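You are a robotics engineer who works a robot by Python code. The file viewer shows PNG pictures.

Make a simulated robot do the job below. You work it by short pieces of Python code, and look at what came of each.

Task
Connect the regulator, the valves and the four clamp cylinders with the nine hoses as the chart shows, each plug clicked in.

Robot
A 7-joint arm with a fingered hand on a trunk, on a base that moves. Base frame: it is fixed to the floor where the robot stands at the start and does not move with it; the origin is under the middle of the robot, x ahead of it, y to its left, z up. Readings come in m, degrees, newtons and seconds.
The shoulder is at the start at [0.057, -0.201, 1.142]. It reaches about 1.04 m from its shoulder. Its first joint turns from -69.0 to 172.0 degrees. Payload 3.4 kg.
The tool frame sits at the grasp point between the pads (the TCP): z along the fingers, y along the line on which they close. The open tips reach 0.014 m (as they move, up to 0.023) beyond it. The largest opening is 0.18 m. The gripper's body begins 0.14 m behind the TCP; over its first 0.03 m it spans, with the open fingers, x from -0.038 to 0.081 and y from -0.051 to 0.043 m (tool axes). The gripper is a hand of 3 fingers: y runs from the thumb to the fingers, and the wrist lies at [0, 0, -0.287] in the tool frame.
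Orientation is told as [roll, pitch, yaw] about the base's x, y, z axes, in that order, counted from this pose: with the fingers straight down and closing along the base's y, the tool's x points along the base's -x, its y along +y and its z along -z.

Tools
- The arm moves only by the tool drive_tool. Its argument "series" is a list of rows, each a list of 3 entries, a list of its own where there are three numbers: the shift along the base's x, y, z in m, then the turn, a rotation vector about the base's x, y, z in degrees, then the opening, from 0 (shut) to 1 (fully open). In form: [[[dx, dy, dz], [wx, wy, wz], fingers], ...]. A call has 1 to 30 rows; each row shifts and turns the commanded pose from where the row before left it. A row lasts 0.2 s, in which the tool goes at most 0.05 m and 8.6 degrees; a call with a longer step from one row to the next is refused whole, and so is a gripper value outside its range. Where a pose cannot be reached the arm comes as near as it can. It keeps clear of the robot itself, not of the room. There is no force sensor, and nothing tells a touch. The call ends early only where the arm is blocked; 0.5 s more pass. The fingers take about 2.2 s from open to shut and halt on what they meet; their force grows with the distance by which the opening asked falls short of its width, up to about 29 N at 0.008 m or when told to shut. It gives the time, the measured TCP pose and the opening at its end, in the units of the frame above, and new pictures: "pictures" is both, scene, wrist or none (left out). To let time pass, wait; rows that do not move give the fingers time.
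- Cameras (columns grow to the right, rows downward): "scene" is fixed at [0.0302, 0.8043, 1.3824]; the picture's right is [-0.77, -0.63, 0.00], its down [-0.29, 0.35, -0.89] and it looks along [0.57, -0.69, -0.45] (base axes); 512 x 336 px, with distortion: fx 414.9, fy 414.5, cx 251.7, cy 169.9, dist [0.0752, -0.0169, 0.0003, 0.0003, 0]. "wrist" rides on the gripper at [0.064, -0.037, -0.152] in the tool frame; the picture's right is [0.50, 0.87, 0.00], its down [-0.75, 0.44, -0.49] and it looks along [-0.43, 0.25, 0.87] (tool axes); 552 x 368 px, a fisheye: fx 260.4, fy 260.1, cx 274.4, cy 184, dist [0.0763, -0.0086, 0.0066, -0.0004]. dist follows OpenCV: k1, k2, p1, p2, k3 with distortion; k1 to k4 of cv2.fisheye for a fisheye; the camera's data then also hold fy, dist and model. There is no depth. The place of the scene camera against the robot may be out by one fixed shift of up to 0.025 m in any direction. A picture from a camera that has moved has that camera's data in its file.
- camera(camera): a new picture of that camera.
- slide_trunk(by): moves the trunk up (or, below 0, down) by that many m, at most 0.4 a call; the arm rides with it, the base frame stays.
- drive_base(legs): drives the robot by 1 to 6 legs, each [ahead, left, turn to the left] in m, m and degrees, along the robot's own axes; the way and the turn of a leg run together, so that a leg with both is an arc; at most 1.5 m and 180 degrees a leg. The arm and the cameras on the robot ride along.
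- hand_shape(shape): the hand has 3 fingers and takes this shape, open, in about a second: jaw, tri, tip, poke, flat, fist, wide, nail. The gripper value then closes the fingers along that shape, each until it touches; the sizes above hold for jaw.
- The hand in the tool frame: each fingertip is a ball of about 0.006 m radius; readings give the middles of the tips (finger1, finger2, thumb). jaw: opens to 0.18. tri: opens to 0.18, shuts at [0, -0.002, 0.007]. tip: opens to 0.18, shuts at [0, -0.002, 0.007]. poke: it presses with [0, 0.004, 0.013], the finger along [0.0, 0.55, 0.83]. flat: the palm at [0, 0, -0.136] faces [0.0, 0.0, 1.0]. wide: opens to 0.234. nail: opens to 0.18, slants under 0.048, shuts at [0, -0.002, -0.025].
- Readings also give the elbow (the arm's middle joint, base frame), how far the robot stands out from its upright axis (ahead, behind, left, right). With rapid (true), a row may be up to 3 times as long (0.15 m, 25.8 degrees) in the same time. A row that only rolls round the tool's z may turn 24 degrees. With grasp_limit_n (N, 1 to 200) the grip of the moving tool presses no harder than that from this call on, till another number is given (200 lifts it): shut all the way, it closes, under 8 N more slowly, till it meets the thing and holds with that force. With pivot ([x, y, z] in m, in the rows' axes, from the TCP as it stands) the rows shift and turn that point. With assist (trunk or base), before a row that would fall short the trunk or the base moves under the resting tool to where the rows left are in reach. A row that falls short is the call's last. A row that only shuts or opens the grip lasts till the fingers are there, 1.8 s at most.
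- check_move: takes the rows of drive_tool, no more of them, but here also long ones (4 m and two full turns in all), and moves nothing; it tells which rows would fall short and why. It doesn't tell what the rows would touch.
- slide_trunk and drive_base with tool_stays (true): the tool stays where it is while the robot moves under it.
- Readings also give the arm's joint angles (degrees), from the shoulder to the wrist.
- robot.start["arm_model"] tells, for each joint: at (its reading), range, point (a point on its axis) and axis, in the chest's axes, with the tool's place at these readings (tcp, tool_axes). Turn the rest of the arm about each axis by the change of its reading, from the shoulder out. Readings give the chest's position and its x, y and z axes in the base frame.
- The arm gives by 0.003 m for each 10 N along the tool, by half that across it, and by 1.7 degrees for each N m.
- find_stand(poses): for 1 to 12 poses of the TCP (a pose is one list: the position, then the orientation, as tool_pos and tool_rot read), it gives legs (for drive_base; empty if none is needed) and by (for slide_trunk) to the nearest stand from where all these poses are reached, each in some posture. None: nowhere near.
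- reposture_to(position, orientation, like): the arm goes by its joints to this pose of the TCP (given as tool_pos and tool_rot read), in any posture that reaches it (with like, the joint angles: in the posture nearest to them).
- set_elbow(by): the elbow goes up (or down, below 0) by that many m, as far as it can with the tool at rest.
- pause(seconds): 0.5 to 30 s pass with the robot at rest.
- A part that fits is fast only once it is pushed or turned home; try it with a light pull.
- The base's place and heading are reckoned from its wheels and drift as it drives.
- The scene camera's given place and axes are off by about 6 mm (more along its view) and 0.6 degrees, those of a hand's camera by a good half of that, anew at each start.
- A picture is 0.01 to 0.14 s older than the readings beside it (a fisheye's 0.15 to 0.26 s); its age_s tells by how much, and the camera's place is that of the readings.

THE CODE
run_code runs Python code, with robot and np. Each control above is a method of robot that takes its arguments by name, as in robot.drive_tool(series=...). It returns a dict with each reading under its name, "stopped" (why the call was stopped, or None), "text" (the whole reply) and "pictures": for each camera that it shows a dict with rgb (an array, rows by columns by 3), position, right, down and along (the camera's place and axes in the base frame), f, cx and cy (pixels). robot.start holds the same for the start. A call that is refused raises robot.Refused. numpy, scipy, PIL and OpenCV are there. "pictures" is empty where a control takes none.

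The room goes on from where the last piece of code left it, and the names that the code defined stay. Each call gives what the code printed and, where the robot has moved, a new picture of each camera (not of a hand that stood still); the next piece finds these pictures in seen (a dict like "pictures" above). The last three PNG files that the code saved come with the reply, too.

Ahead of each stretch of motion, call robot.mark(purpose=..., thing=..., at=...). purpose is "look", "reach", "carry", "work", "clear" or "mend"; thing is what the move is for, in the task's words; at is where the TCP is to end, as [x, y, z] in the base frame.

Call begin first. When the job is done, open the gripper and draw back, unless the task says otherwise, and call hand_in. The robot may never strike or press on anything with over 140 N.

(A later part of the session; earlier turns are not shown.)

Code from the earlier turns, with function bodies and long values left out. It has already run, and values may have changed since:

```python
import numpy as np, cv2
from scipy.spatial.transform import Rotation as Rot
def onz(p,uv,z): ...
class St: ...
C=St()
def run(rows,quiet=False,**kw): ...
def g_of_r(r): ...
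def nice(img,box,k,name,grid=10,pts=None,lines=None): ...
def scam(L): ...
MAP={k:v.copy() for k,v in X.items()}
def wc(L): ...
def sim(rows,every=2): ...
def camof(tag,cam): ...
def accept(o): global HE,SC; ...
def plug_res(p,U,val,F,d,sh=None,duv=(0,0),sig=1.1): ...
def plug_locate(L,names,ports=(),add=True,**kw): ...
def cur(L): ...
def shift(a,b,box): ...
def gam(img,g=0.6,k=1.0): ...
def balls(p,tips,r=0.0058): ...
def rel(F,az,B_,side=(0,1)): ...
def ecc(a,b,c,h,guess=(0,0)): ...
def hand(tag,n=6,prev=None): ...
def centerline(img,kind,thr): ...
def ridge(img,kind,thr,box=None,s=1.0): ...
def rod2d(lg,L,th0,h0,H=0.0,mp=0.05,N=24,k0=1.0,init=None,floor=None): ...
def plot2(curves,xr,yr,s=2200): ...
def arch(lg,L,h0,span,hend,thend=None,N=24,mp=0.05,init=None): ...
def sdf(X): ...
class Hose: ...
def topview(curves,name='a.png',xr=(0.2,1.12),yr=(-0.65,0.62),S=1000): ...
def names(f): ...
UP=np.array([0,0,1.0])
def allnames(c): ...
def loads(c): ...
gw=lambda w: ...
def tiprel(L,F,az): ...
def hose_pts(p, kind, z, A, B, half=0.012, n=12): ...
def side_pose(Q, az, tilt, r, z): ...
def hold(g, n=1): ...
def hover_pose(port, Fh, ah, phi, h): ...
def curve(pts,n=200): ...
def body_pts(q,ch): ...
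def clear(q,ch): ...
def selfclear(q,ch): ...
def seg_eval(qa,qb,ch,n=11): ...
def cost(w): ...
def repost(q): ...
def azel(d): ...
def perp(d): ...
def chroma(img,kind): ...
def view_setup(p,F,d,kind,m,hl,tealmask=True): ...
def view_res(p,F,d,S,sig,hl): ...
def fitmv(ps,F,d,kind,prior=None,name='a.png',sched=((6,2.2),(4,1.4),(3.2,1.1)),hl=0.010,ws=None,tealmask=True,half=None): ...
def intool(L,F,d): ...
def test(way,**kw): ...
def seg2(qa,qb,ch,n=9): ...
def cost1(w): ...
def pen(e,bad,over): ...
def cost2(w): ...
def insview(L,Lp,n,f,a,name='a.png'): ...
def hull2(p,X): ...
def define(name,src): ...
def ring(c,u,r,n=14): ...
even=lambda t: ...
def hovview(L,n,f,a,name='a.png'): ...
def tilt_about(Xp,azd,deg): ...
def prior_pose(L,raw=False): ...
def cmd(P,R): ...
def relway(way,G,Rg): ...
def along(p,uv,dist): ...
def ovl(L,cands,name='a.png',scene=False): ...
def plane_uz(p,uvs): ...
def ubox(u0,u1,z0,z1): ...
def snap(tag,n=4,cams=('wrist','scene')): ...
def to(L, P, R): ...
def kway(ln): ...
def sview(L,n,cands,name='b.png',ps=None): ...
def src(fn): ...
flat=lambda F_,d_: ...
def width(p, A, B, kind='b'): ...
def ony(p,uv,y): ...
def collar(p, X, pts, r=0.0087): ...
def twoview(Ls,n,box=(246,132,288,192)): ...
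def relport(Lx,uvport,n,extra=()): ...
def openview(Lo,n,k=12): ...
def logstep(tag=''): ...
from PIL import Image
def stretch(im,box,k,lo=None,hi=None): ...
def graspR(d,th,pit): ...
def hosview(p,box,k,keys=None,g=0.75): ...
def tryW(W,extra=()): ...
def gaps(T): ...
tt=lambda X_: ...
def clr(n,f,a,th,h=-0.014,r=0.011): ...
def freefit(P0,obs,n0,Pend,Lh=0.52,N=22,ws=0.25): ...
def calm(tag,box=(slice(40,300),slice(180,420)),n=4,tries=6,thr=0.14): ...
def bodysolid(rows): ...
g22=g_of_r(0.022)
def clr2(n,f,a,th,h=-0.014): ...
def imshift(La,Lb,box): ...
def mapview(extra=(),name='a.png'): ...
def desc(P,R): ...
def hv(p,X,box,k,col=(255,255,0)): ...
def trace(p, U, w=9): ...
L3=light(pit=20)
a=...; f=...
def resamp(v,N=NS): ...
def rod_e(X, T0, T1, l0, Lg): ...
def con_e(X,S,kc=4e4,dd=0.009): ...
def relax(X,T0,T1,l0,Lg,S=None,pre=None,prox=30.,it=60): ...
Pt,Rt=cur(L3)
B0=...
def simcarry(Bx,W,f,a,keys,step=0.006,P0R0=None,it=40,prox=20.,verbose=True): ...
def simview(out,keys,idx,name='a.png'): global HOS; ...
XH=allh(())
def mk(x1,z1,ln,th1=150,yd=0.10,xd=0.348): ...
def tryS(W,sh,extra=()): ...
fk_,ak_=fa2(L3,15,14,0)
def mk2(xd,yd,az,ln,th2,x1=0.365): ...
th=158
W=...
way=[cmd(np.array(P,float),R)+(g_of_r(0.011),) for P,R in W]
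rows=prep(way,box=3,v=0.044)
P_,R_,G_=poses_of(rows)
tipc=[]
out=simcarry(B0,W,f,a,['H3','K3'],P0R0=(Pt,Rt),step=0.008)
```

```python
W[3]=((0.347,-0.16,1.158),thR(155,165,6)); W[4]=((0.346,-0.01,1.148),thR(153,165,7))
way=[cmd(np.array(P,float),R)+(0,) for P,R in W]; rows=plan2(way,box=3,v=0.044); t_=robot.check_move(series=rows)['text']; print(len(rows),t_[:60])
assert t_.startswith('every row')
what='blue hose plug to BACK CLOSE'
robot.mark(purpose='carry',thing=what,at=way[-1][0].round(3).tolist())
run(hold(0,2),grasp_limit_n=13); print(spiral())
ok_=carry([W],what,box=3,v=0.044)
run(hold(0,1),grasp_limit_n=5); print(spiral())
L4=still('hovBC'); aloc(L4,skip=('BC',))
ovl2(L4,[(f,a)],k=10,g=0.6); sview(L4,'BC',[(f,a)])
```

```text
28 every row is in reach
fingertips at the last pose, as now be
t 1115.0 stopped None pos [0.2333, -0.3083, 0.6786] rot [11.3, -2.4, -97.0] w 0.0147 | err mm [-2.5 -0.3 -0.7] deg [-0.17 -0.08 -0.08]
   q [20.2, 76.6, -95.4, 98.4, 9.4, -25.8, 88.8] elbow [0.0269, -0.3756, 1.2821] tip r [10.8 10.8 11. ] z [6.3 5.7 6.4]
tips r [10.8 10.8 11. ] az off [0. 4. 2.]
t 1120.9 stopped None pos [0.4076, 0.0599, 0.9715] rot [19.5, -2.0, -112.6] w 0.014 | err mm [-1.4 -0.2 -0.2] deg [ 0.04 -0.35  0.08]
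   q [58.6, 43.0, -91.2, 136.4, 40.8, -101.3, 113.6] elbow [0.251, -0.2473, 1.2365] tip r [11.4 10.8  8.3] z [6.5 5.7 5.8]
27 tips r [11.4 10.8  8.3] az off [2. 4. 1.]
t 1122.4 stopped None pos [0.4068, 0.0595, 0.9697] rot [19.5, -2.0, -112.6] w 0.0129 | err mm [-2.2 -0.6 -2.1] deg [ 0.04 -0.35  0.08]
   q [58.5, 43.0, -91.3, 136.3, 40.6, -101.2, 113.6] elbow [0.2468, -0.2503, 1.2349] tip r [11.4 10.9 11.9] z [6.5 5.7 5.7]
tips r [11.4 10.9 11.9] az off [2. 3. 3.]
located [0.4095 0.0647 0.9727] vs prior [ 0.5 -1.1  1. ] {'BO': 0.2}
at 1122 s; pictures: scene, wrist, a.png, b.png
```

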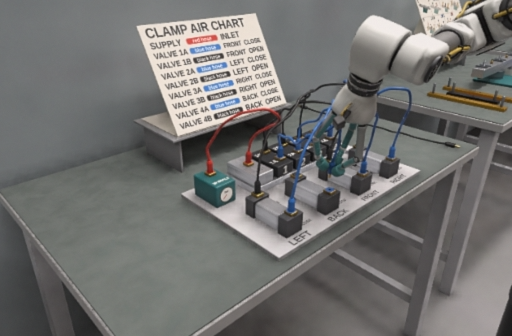

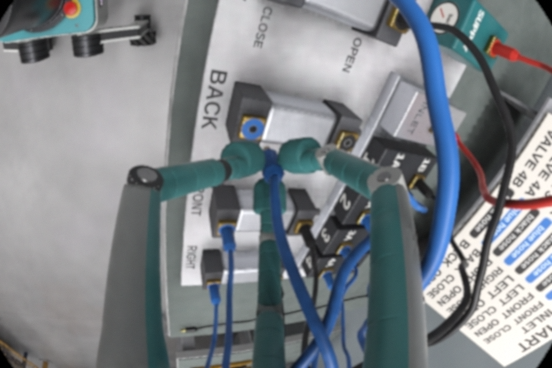

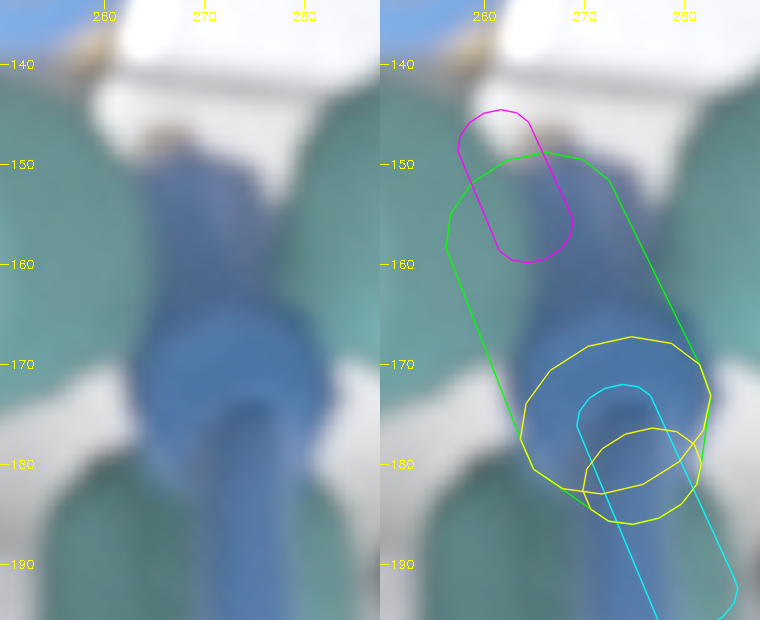

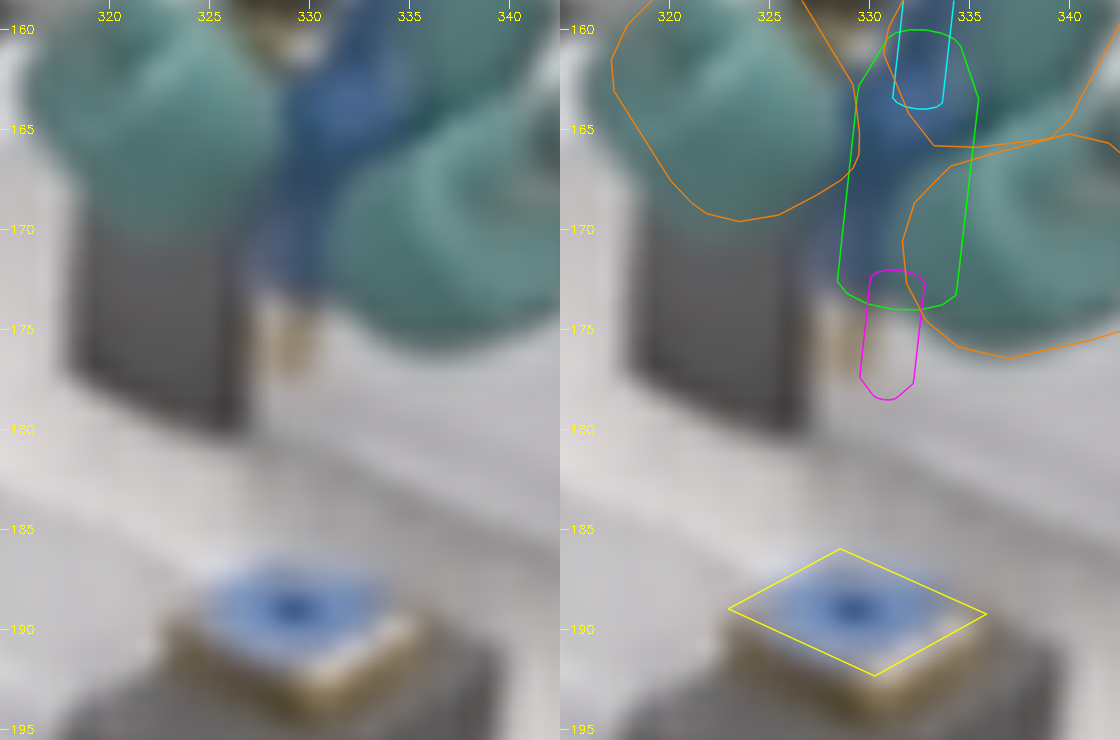

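```python
X=port_seen(L4,'BC'); print(X.round(4),((X-MAP['BC'])*1e3).round(1))
f,a=edgefit(L4,[(261.8,172),(263,177),(266,182),(283.2,172),(282,177),(281.5,168),(270,148.7),(274.5,151.5),(276.5,155)],end=(273.6,177),tip=(265.8,145.7),stip=(328.7,177.7),ps=scam2(L4),x0=(16,15,5))
ovl2(L4,[(f,a)],k=10,g=0.6); sview(L4,'BC',[(f,a)])
P3,R3=ins_cmd(L4,f,a,X,0.006); print(((P3-C.cp)*1e3).round(1),np.degrees(Rot.from_matrix(R3@C.cR.T).as_rotvec()).round(1))
print(robot.check_move(series=longrows([(P3,R3,0),(P3-UP*0.03,R3,0)]))['text'][:150])
```

```text
[0.4116 0.0641 0.9085] [-0.5  0.1  0. ]
cap shift [-2.03  0.82] rms 0.36
s 16.0 pitch 9.3 yaw 0.5 off [0.8 0.2] f [ 1.3 -2.8 21.7] res [ 1.4  0.4 -0.6 -0.4 -0.   0.2  0.6  2.7  1.6  1.7  0.6  0.2 -0.6 -0.6  0.1  2.3 -0.8  1.  -2.3  0.1]
[  0.9  -1.4 -22.2] [ 5.3  8.9 -0. ]
every row is in reach
fingertips at the last pose, as now bent (base frame): [[0.418, 0.064, 0.912], [0.409, 0.046, 0.913], [0.398, 0.061, 0.91]]
at 1122 s; pictures: scene, wrist, a.png, b.png
```

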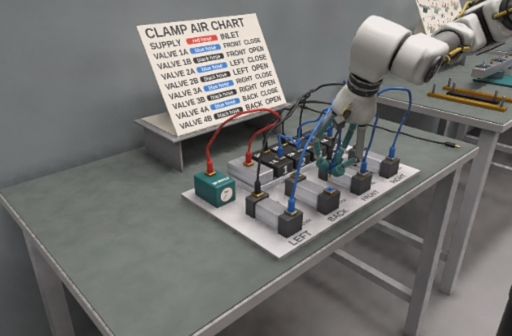

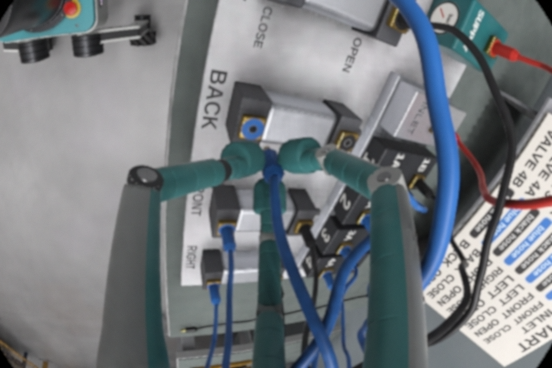

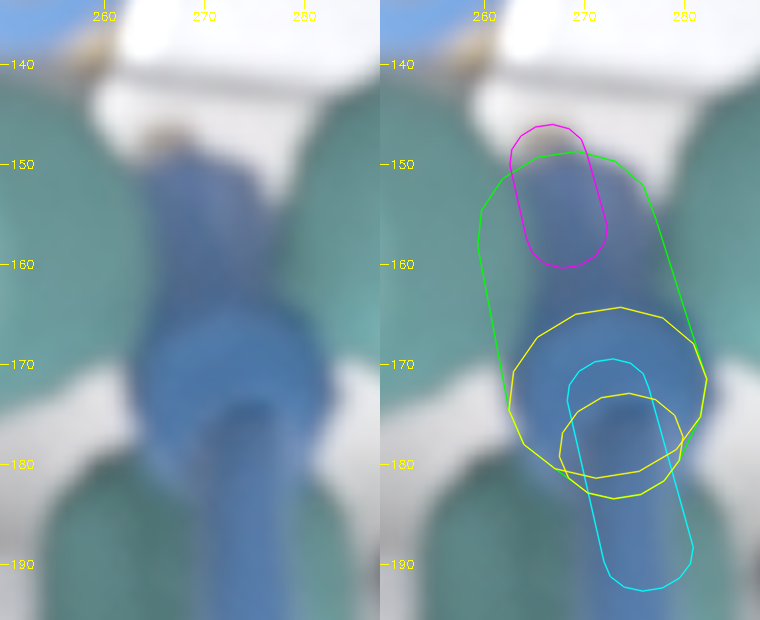

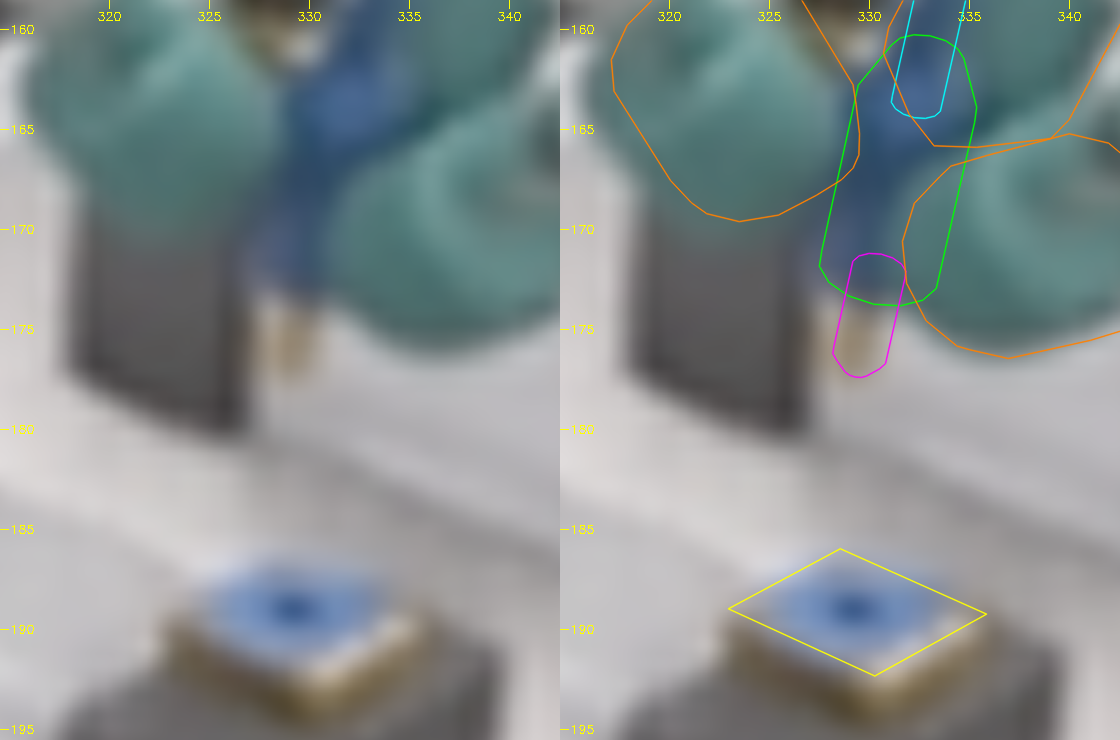

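```python
f,a=edgefit(L4,[(261.8,172),(263,177),(266,182),(283.2,172),(282,177),(281.5,168),(270,148.7),(274.5,151.5),(276.5,155)],end=(273.8,177.8),tip=(265.8,145.7),stip=(329.4,177.7),x0=(16,12,2))
L5=above(L4,'BC',f,a,X,'blue hose plug into BACK CLOSE')
```

```text
s 16.1 pitch 9.7 yaw 1.3 off [0.6 0.4] f [ 1.4 -2.7 21.8] res [ 1.   0.7 -0.1 -0.2  0.   0.2  0.5  2.3  1.4  1.4  0.6  0.2 -0.7 -0.7 -0.2  1.9 -0.4  0.4 -0.3 -0.8]
t 1123.9 stopped None pos [0.4085, 0.057, 0.9486] rot [9.7, -1.5, -112.3] w 0.0128 | err mm [-1.3 -2.  -1. ] deg [-0.13 -0.28  0.06]
   q [57.9, 45.0, -86.9, 131.1, 50.9, -94.6, 107.3] elbow [0.241, -0.2591, 1.241] tip r [11.4 10.9 11.9] z [6.5 5.7 5.7]
tips r [11.4 10.9 11.9] az off [2. 3. 3.]
no ports seen
above: tip rel port [-0.4 -0.3  4.9] lean 0.2
at 1124 s; pictures: scene, wrist, a.png, b.png
```

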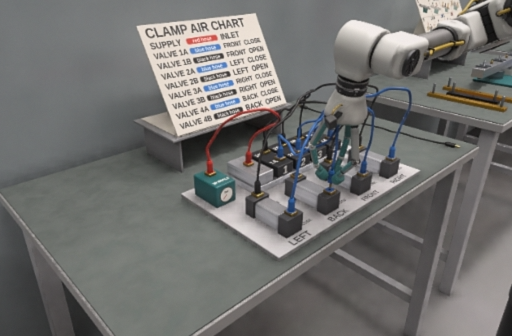

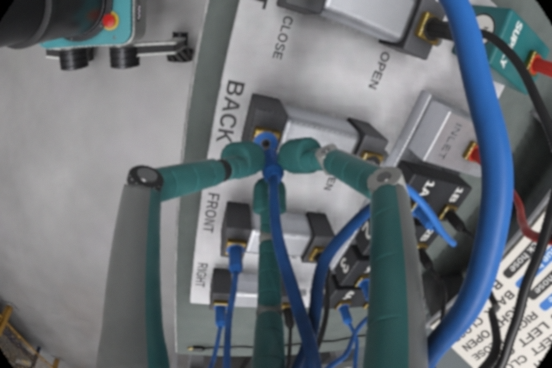

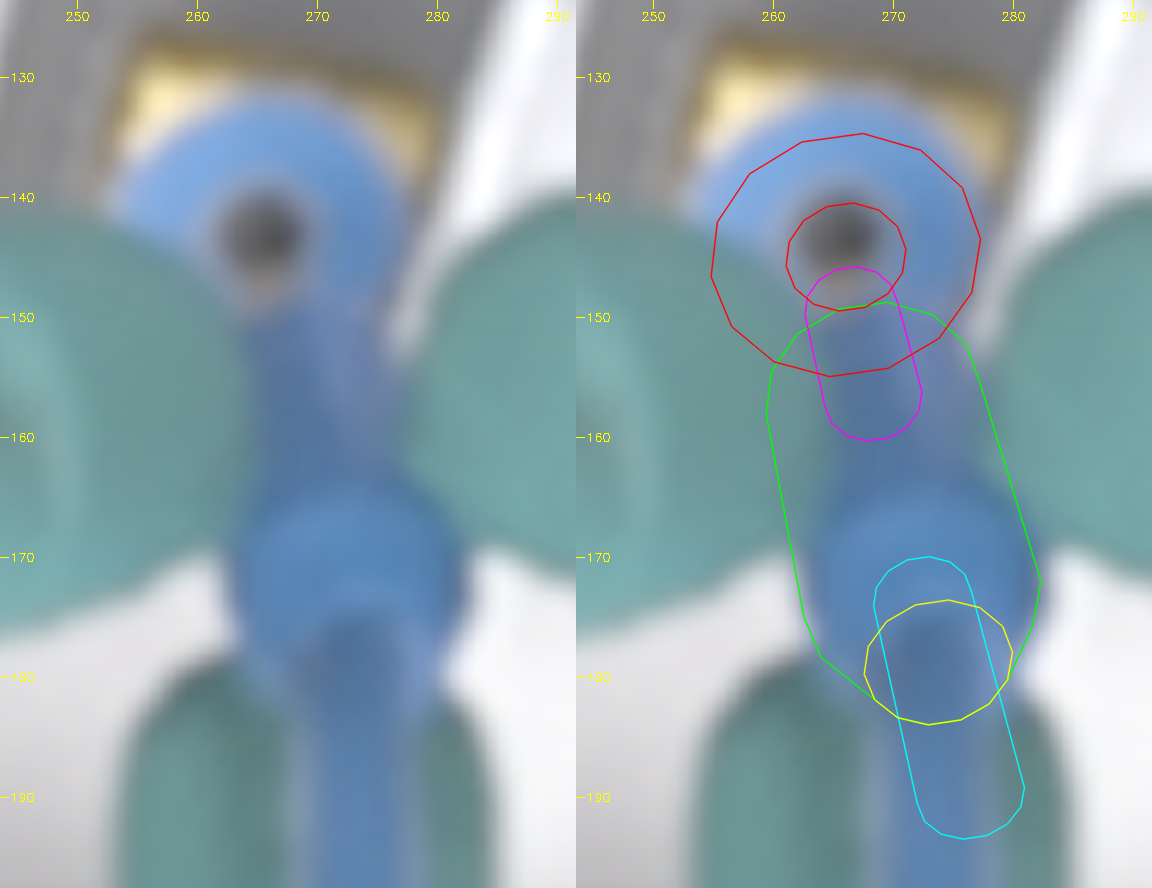

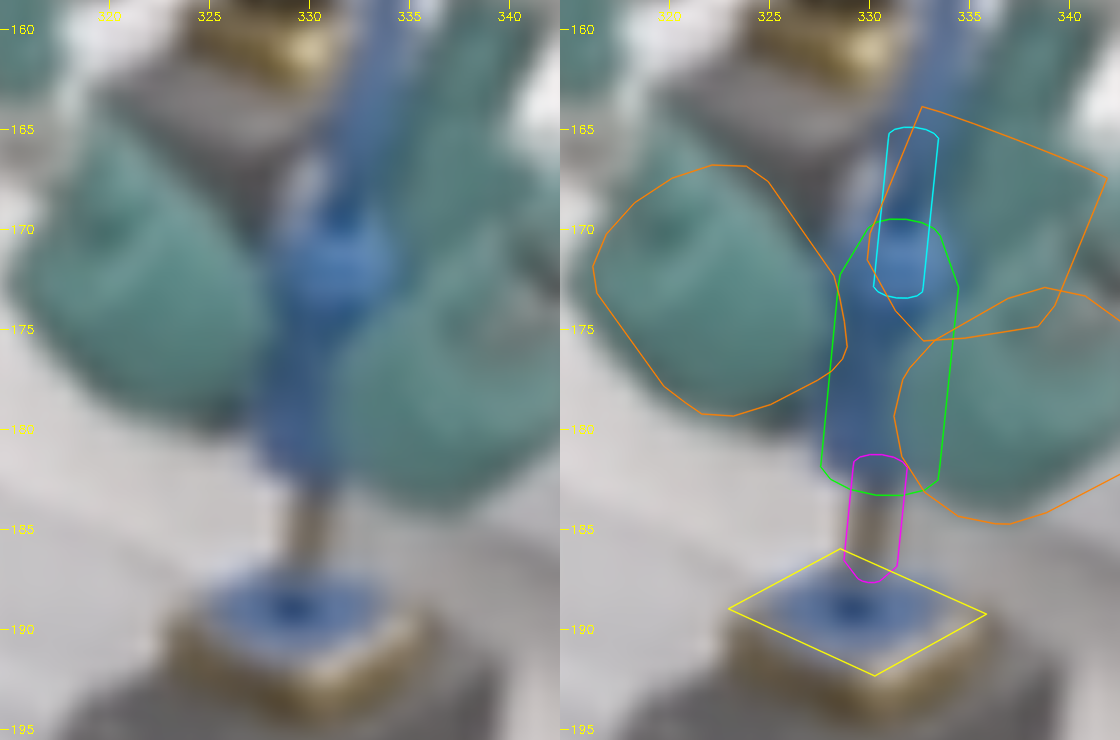

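```python
INS['X']=onz(wc(L5),(265.5,143.4),MAP['BC'][2])[0]; print(((INS['X']-X)*1e3).round(1))
L6=land(f,a)
```

```text
[-0.6  1.3  0. ]
t 1125.3 stopped None pos [0.4072, 0.0588, 0.9371] rot [9.7, -1.5, -112.3] w 0.0128 | err mm [-2.4 -1.9 -0.2] deg [-0.13 -0.28  0.06]
   q [56.8, 44.3, -87.6, 130.0, 49.4, -93.9, 107.3] elbow [0.2384, -0.2547, 1.2332] tip r [11.4 10.9 11.9] z [6.5 5.8 5.7]
tips r [11.4 10.9 11.9] az off [2. 7. 3.] | err change [-1.1  0.2  0.8]
no ports seen
tip rel port [-1.   0.3 -7. ]
at 1125 s; pictures: scene, wrist, a.png, b.png
```

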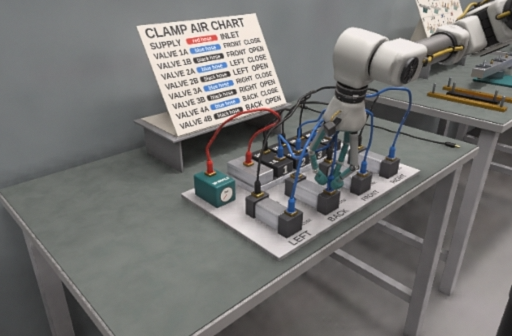

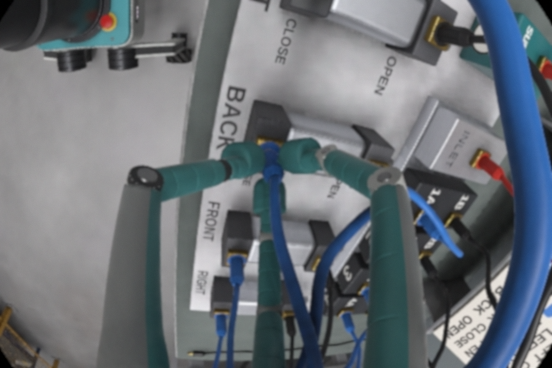

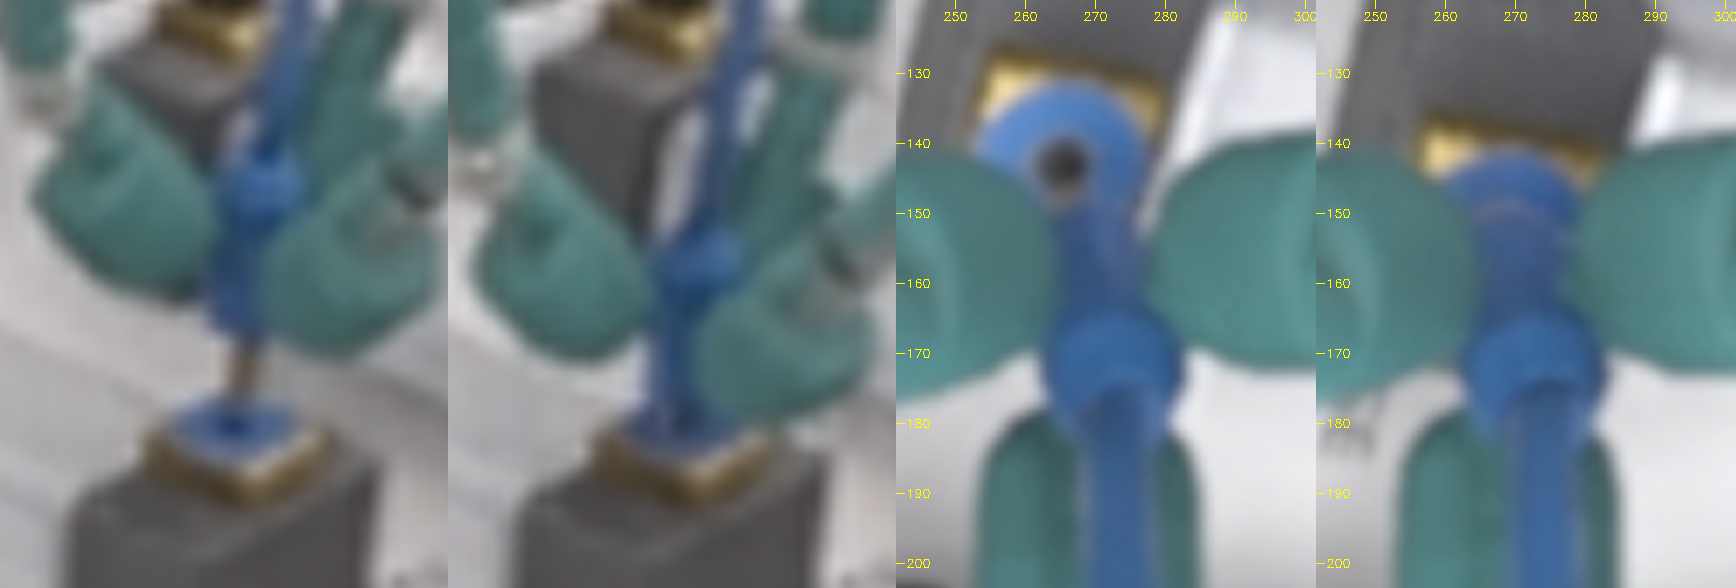

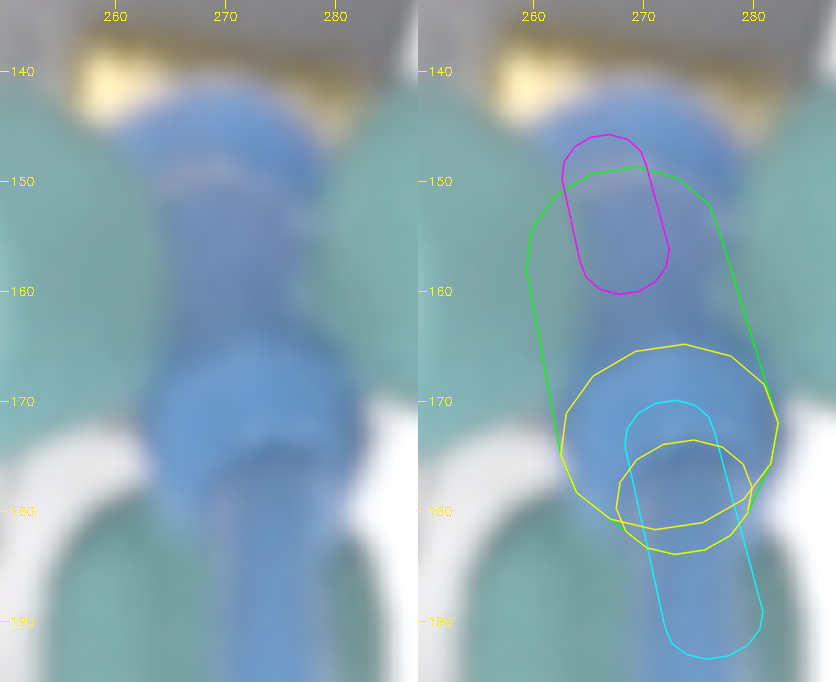

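```python
press4(extra=0.009,pull=0.0028)
```

```text
t 1126.9 stopped None pos [0.4077, 0.0595, 0.9268] rot [9.6, -1.3, -112.4] w 0.0134 | err mm [-1.9 -1.2  5. ] deg [ 0.1  -0.26 -0.04]
   q [56.0, 44.0, -87.9, 128.7, 48.6, -92.7, 106.6] elbow [0.2376, -0.2527, 1.2289] tip r [11.8  9.9  8.8] z [5.4 6.1 5.2]
t 1128.1 stopped None pos [0.4073, 0.0597, 0.9286] rot [9.3, -1.5, -112.4] w 0.0118 | err mm [-2.3 -1.  -2. ] deg [ 0.03  0.09 -0.05]
   q [56.1, 44.0, -87.6, 129.0, 49.0, -93.2, 106.8] elbow [0.2376, -0.2527, 1.2289] tip r [12.7 10.8  9.5] z [6.9 7.1 6.2]
no ports seen
no ports seen
tips r [11.8  9.9  8.8] az off [20. 15.  3.] | pressed by [-0.6  0.9  6. ] tip [ -0.4   0.8 -16.9]
tips r [12.7 10.8  9.5] az off [13. 15.  4.] | pulled by [-1.   1.1 -1. ] hand rose 1.8 of 8.8 tip [ -1.6   0.5 -15. ]
no ports seen
no ports seen
at 1128 s; pictures: scene, wrist, a.png, b.png
```

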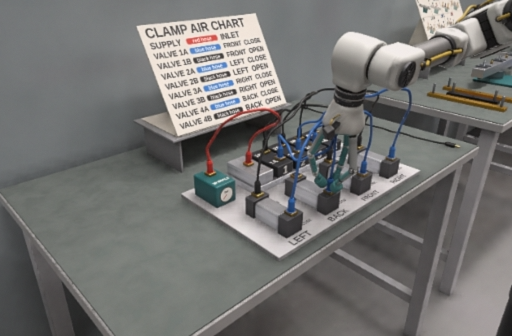

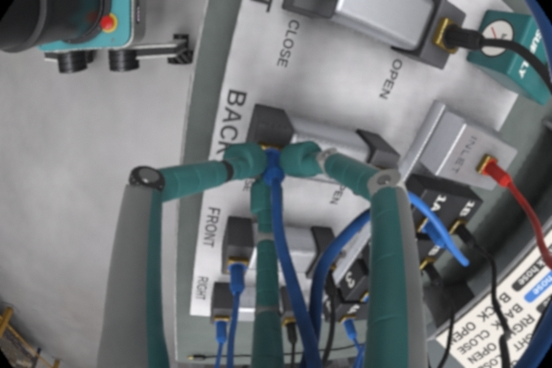

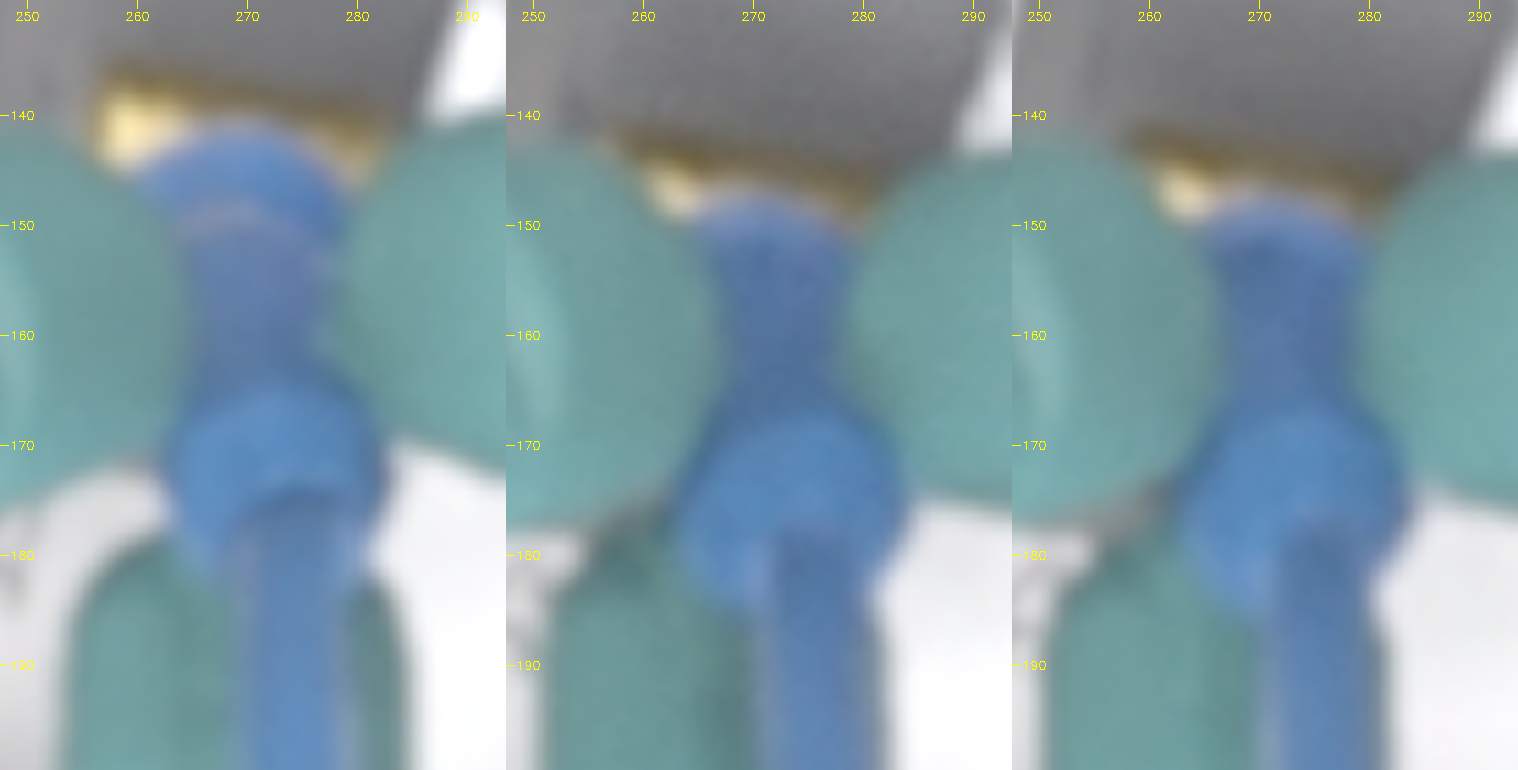

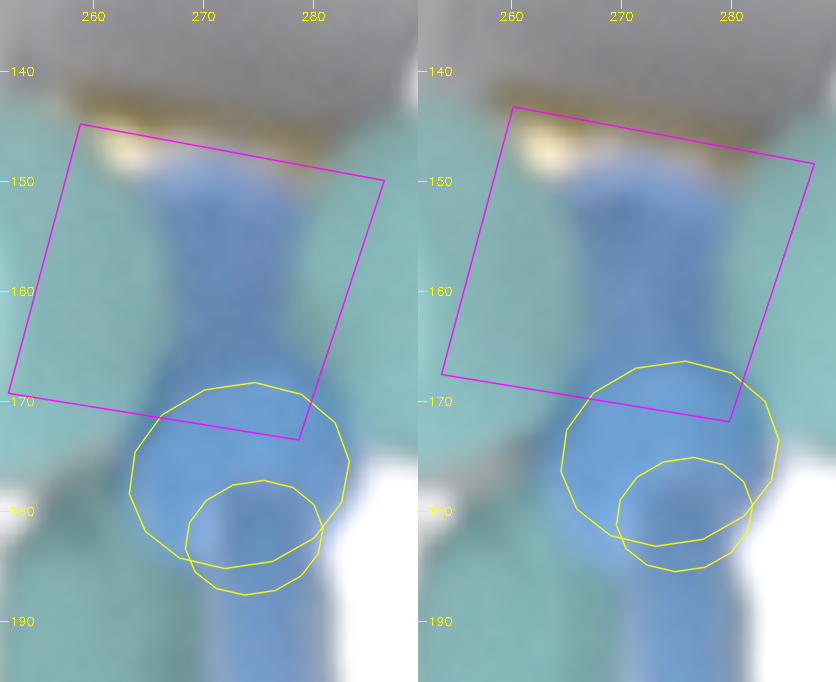

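```python
La=INS['LL']; pullmore(3.2); Lb=INS['LL']
print('port',imshift(La,Lb,(250,100,300,140)),'plug',imshift(La,Lb,(264,164,284,186)))
```

```text
t 1128.7 stopped None pos [0.4087, 0.0588, 0.9298] rot [9.2, -1.6, -112.5] w 0.0119 | err mm [-0.9 -1.9 -4. ] deg [-0.03  0.22 -0.15]
   q [56.2, 44.1, -87.5, 129.2, 49.3, -93.3, 106.7] elbow [0.2379, -0.2548, 1.229] tip r [11.3 10.7  9.5] z [7.8 6.9 5.7]
tips r [11.3 10.7  9.5] az off [11. 18. -2.] | pulled by [ 0.4  0.2 -3. ] hand rose 1.2 of 3.2
port [ 0.   -0.62] plug [-0.69 -1.16]
at 1129 s; pictures: scene, wrist, a.png
```

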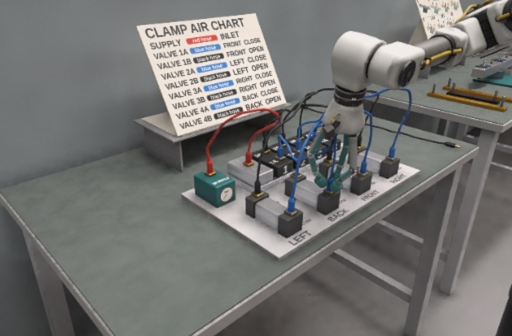

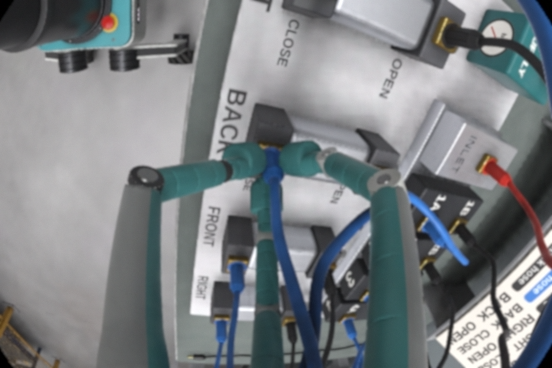

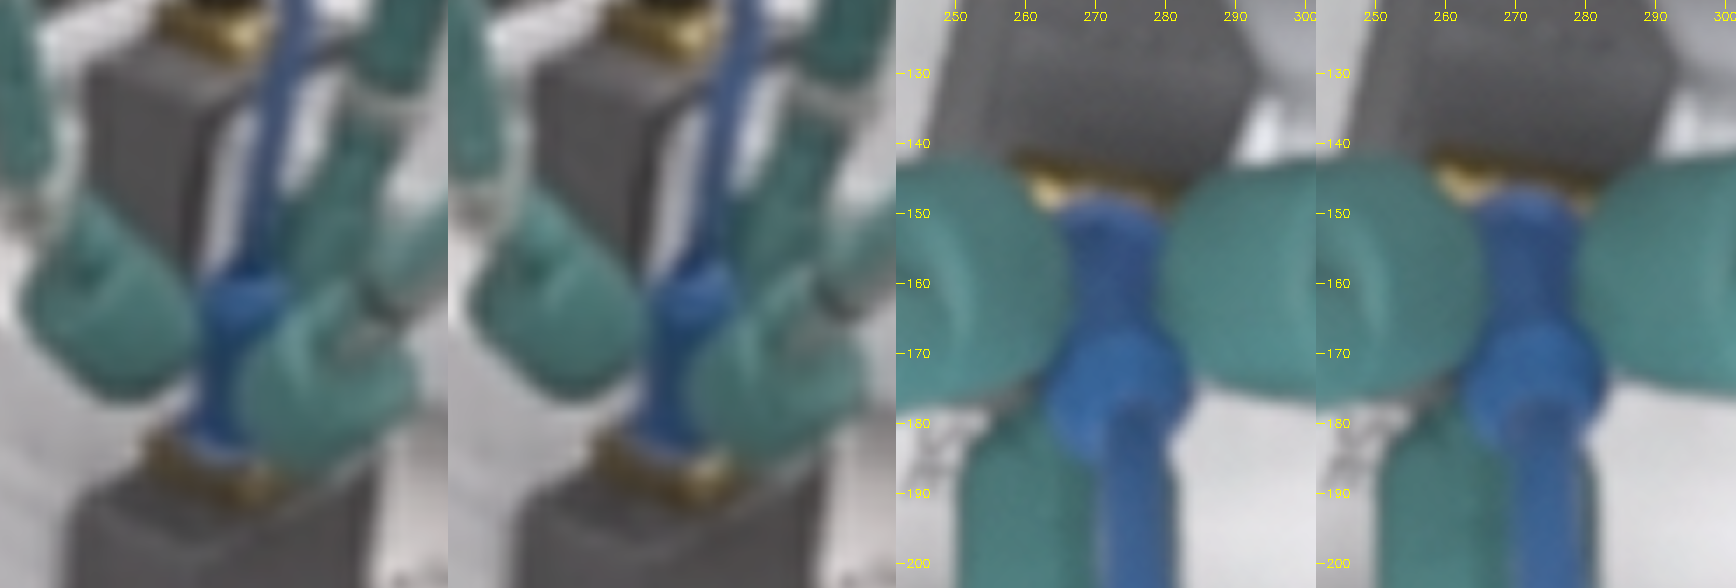

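```python
letgo('b'); L7=calm('oBC'); seatview([L7],'BC',INS['X'],name='b.png')
pw=wc(L7); ps=scam2(L7)
Image.fromarray(np.hstack([cv2.resize(gam(pw['rgb'],0.8,1.1),None,fx=1.8,fy=1.8)[:660],nice(gam(ps['rgb'],0.8,1.15),(220,50,440,215),4,None,20)])).save('a.png')
```

```text
t 1130.0 stopped None pos [0.4089, 0.0593, 0.9283] rot [9.2, -1.5, -112.4] w 0.0337 | err mm [-0.7 -1.4 -2.5] deg [ 0.06  0.19 -0.05]
   q [56.1, 44.2, -87.5, 129.0, 49.0, -93.1, 106.6] elbow [0.2379, -0.2548, 1.229] tip r [24.4 22.  23.6] z [6.4 6.3 6.7]
calm 0 0.02
no ports seen
cap shift [-1.24 -1.1 ] rms 0.20
at 1130 s; pictures: scene, wrist, b.png, a.png
```

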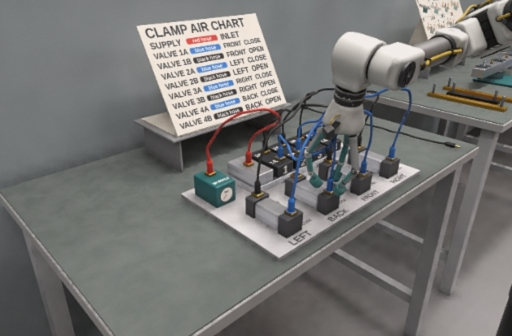

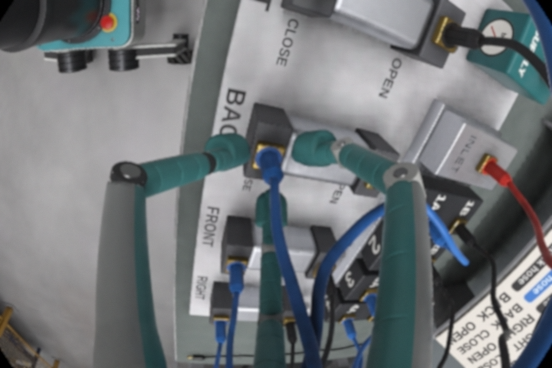

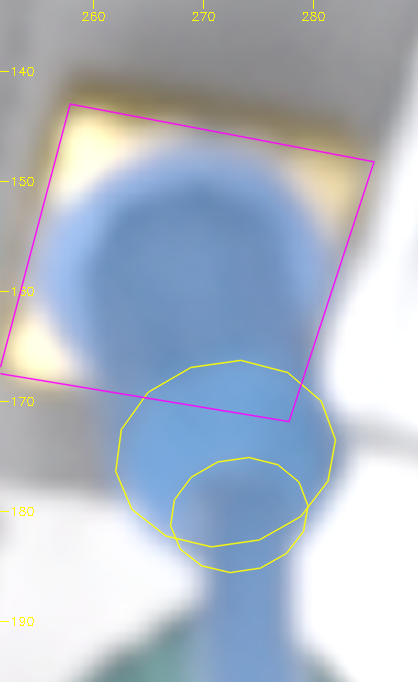

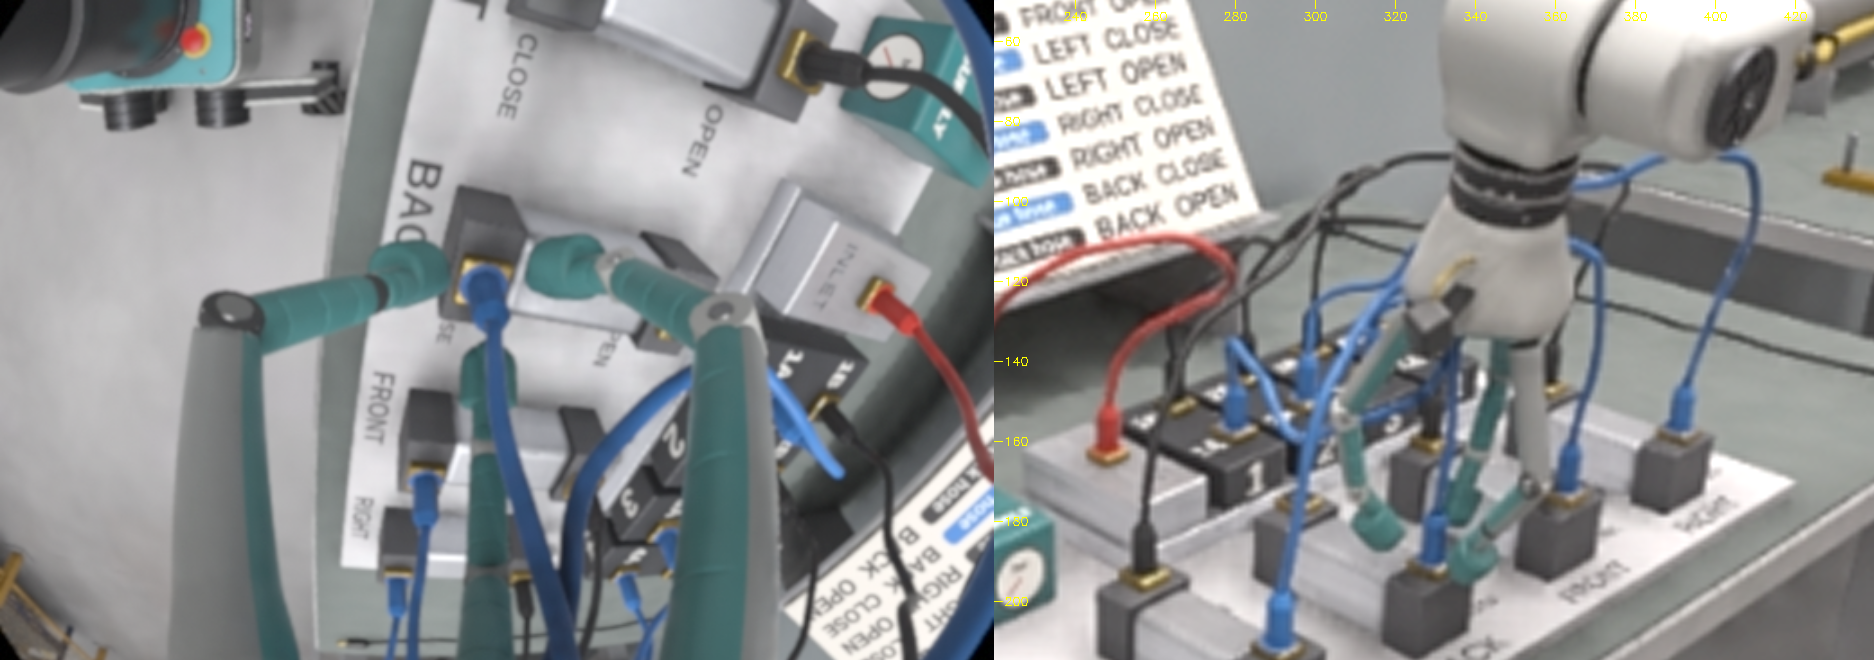

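```python
Pt,Rt=cur(L7); print(Pt.round(4))
W1=[(Pt+[-0.004,0.002,0.028],Rt),((0.362,0.085,0.972),thR(158,-20,4)),((0.305,0.085,0.975),thR(160,170,3))]
for x,z,ln in ((0.27,0.93,0),(0.27,0.90,0),(0.26,0.90,4),(0.28,0.95,3),(0.25,0.88,0)):
    W2=[((x,0.0,z),thR(165,180,ln)),((x-0.01,-0.2,z),thR(180,180,ln)),((0.30,-0.42,0.93),thR(200)),((0.362,-0.517,0.90),thR(208))]
    print(x,z,ln,[tryS(W1+W2,(s_,0))[:90] for s_ in (0,0.015)])
```

```text
[0.4102 0.065  0.9286]
0.27 0.93 0 ['would fall short: row 5, 6 (row 5: joint 4, 6 at its end (1 is at the shoulder); short by ', 'would fall short: row 5, 6, 7 (row 5: joint 4, 6 at its end (1 is at the shoulder); short ']
0.27 0.9 0 ['every row is in reach fingertips at the last pose, as now bent (base frame): [[0.36, -0.50', 'would fall short: row 5 (row 5: joint 4, 6 at its end (1 is at the shoulder); short by 0.0']
0.26 0.9 4 ['every row is in reach fingertips at the last pose, as now bent (base frame): [[0.36, -0.50', 'every row is in reach fingertips at the last pose, as now bent (base frame): [[0.345, -0.5']
0.28 0.95 3 ['would fall short: row 5, 6 (row 5: joint 4, 6 at its end (1 is at the shoulder); short by ', 'would fall short: row 5, 6, 7 (row 5: joint 4, 6 at its end (1 is at the shoulder); short ']
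0.25 0.88 0 ['every row is in reach fingertips at the last pose, as now bent (base frame): [[0.36, -0.50', 'would fall short: row 5 (row 5: joint 4, 6 at its end (1 is at the shoulder); short by 0.1']
at 1130 s; pictures: scene, wrist
```

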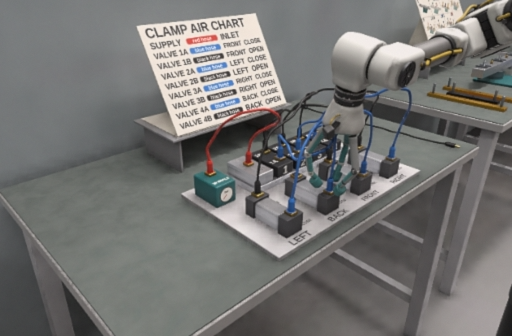

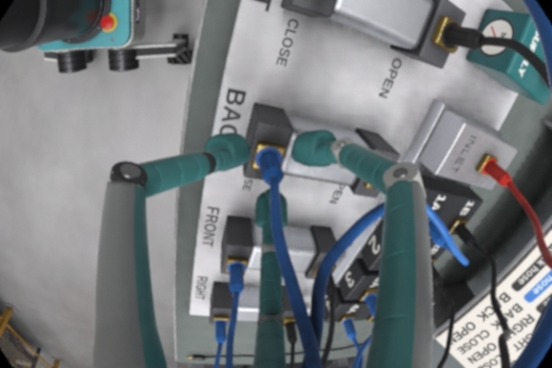

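```python
W1=[(Pt+[-0.004,0.002,0.028],Rt),((0.362,0.085,0.966),thR(158,-20,4)),((0.295,0.075,0.94),thR(160,170,4))]
W2=[((0.258,0.0,0.90),thR(165,180,4)),((0.25,-0.2,0.90),thR(180,180,4)),((0.30,-0.42,0.93),thR(200)),((0.362,-0.517,0.90),thR(208))]
print([tryS(W1+W2,(s_,0))[:90] for s_ in (0,0.015)])
way=[cmd(np.array(P,float),R)+(g22,) for P,R in W1]; rows=plan2(way,box=2,v=0.024); print(len(rows),robot.check_move(series=rows)['text'][:40],np.array(pathclear(rows,XH))[:,1])
robot.mark(purpose='clear',thing='blue hose plug in BACK CLOSE',at=way[-1][0].round(3).tolist())
run(rows); print(spiral())
L8=calm('aftBC'); pw=wc(L8); ps=scam(L8)
Image.fromarray(nice(gam(ps['rgb'],0.8,1.15),(190,50,430,230),7,None,10)).save('a.png')
Image.fromarray(nice(gam(pw['rgb'],0.8,1.15),(252,40,552,368),4,None,20)).save('b.png')
```

```text
['every row is in reach fingertips at the last pose, as now bent (base frame): [[0.36, -0.50', 'every row is in reach fingertips at the last pose, as now bent (base frame): [[0.345, -0.5']
9 every row is in reach
fingertips at the  [13 19 33 45 50 55 60 70 78 80]
t 1132.3 stopped None pos [0.2907, 0.069, 0.9377] rot [-3.8, -0.9, -110.0] w 0.0334 | err mm [-3.2 -0.4 -1.1] deg [-0.24 -0.06 -0.11]
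   q [52.5, 49.8, -85.5, 140.6, 59.7, -92.6, 109.0] elbow [0.2075, -0.2854, 1.2295] tip r [22.1 22.  23.6] z [7.4 6.3 6.7]
tips r [22.1 22.  23.6] az off [ 0. -1.  0.]
calm 0 0.03
at 1132 s; pictures: scene, wrist, a.png, b.png
```

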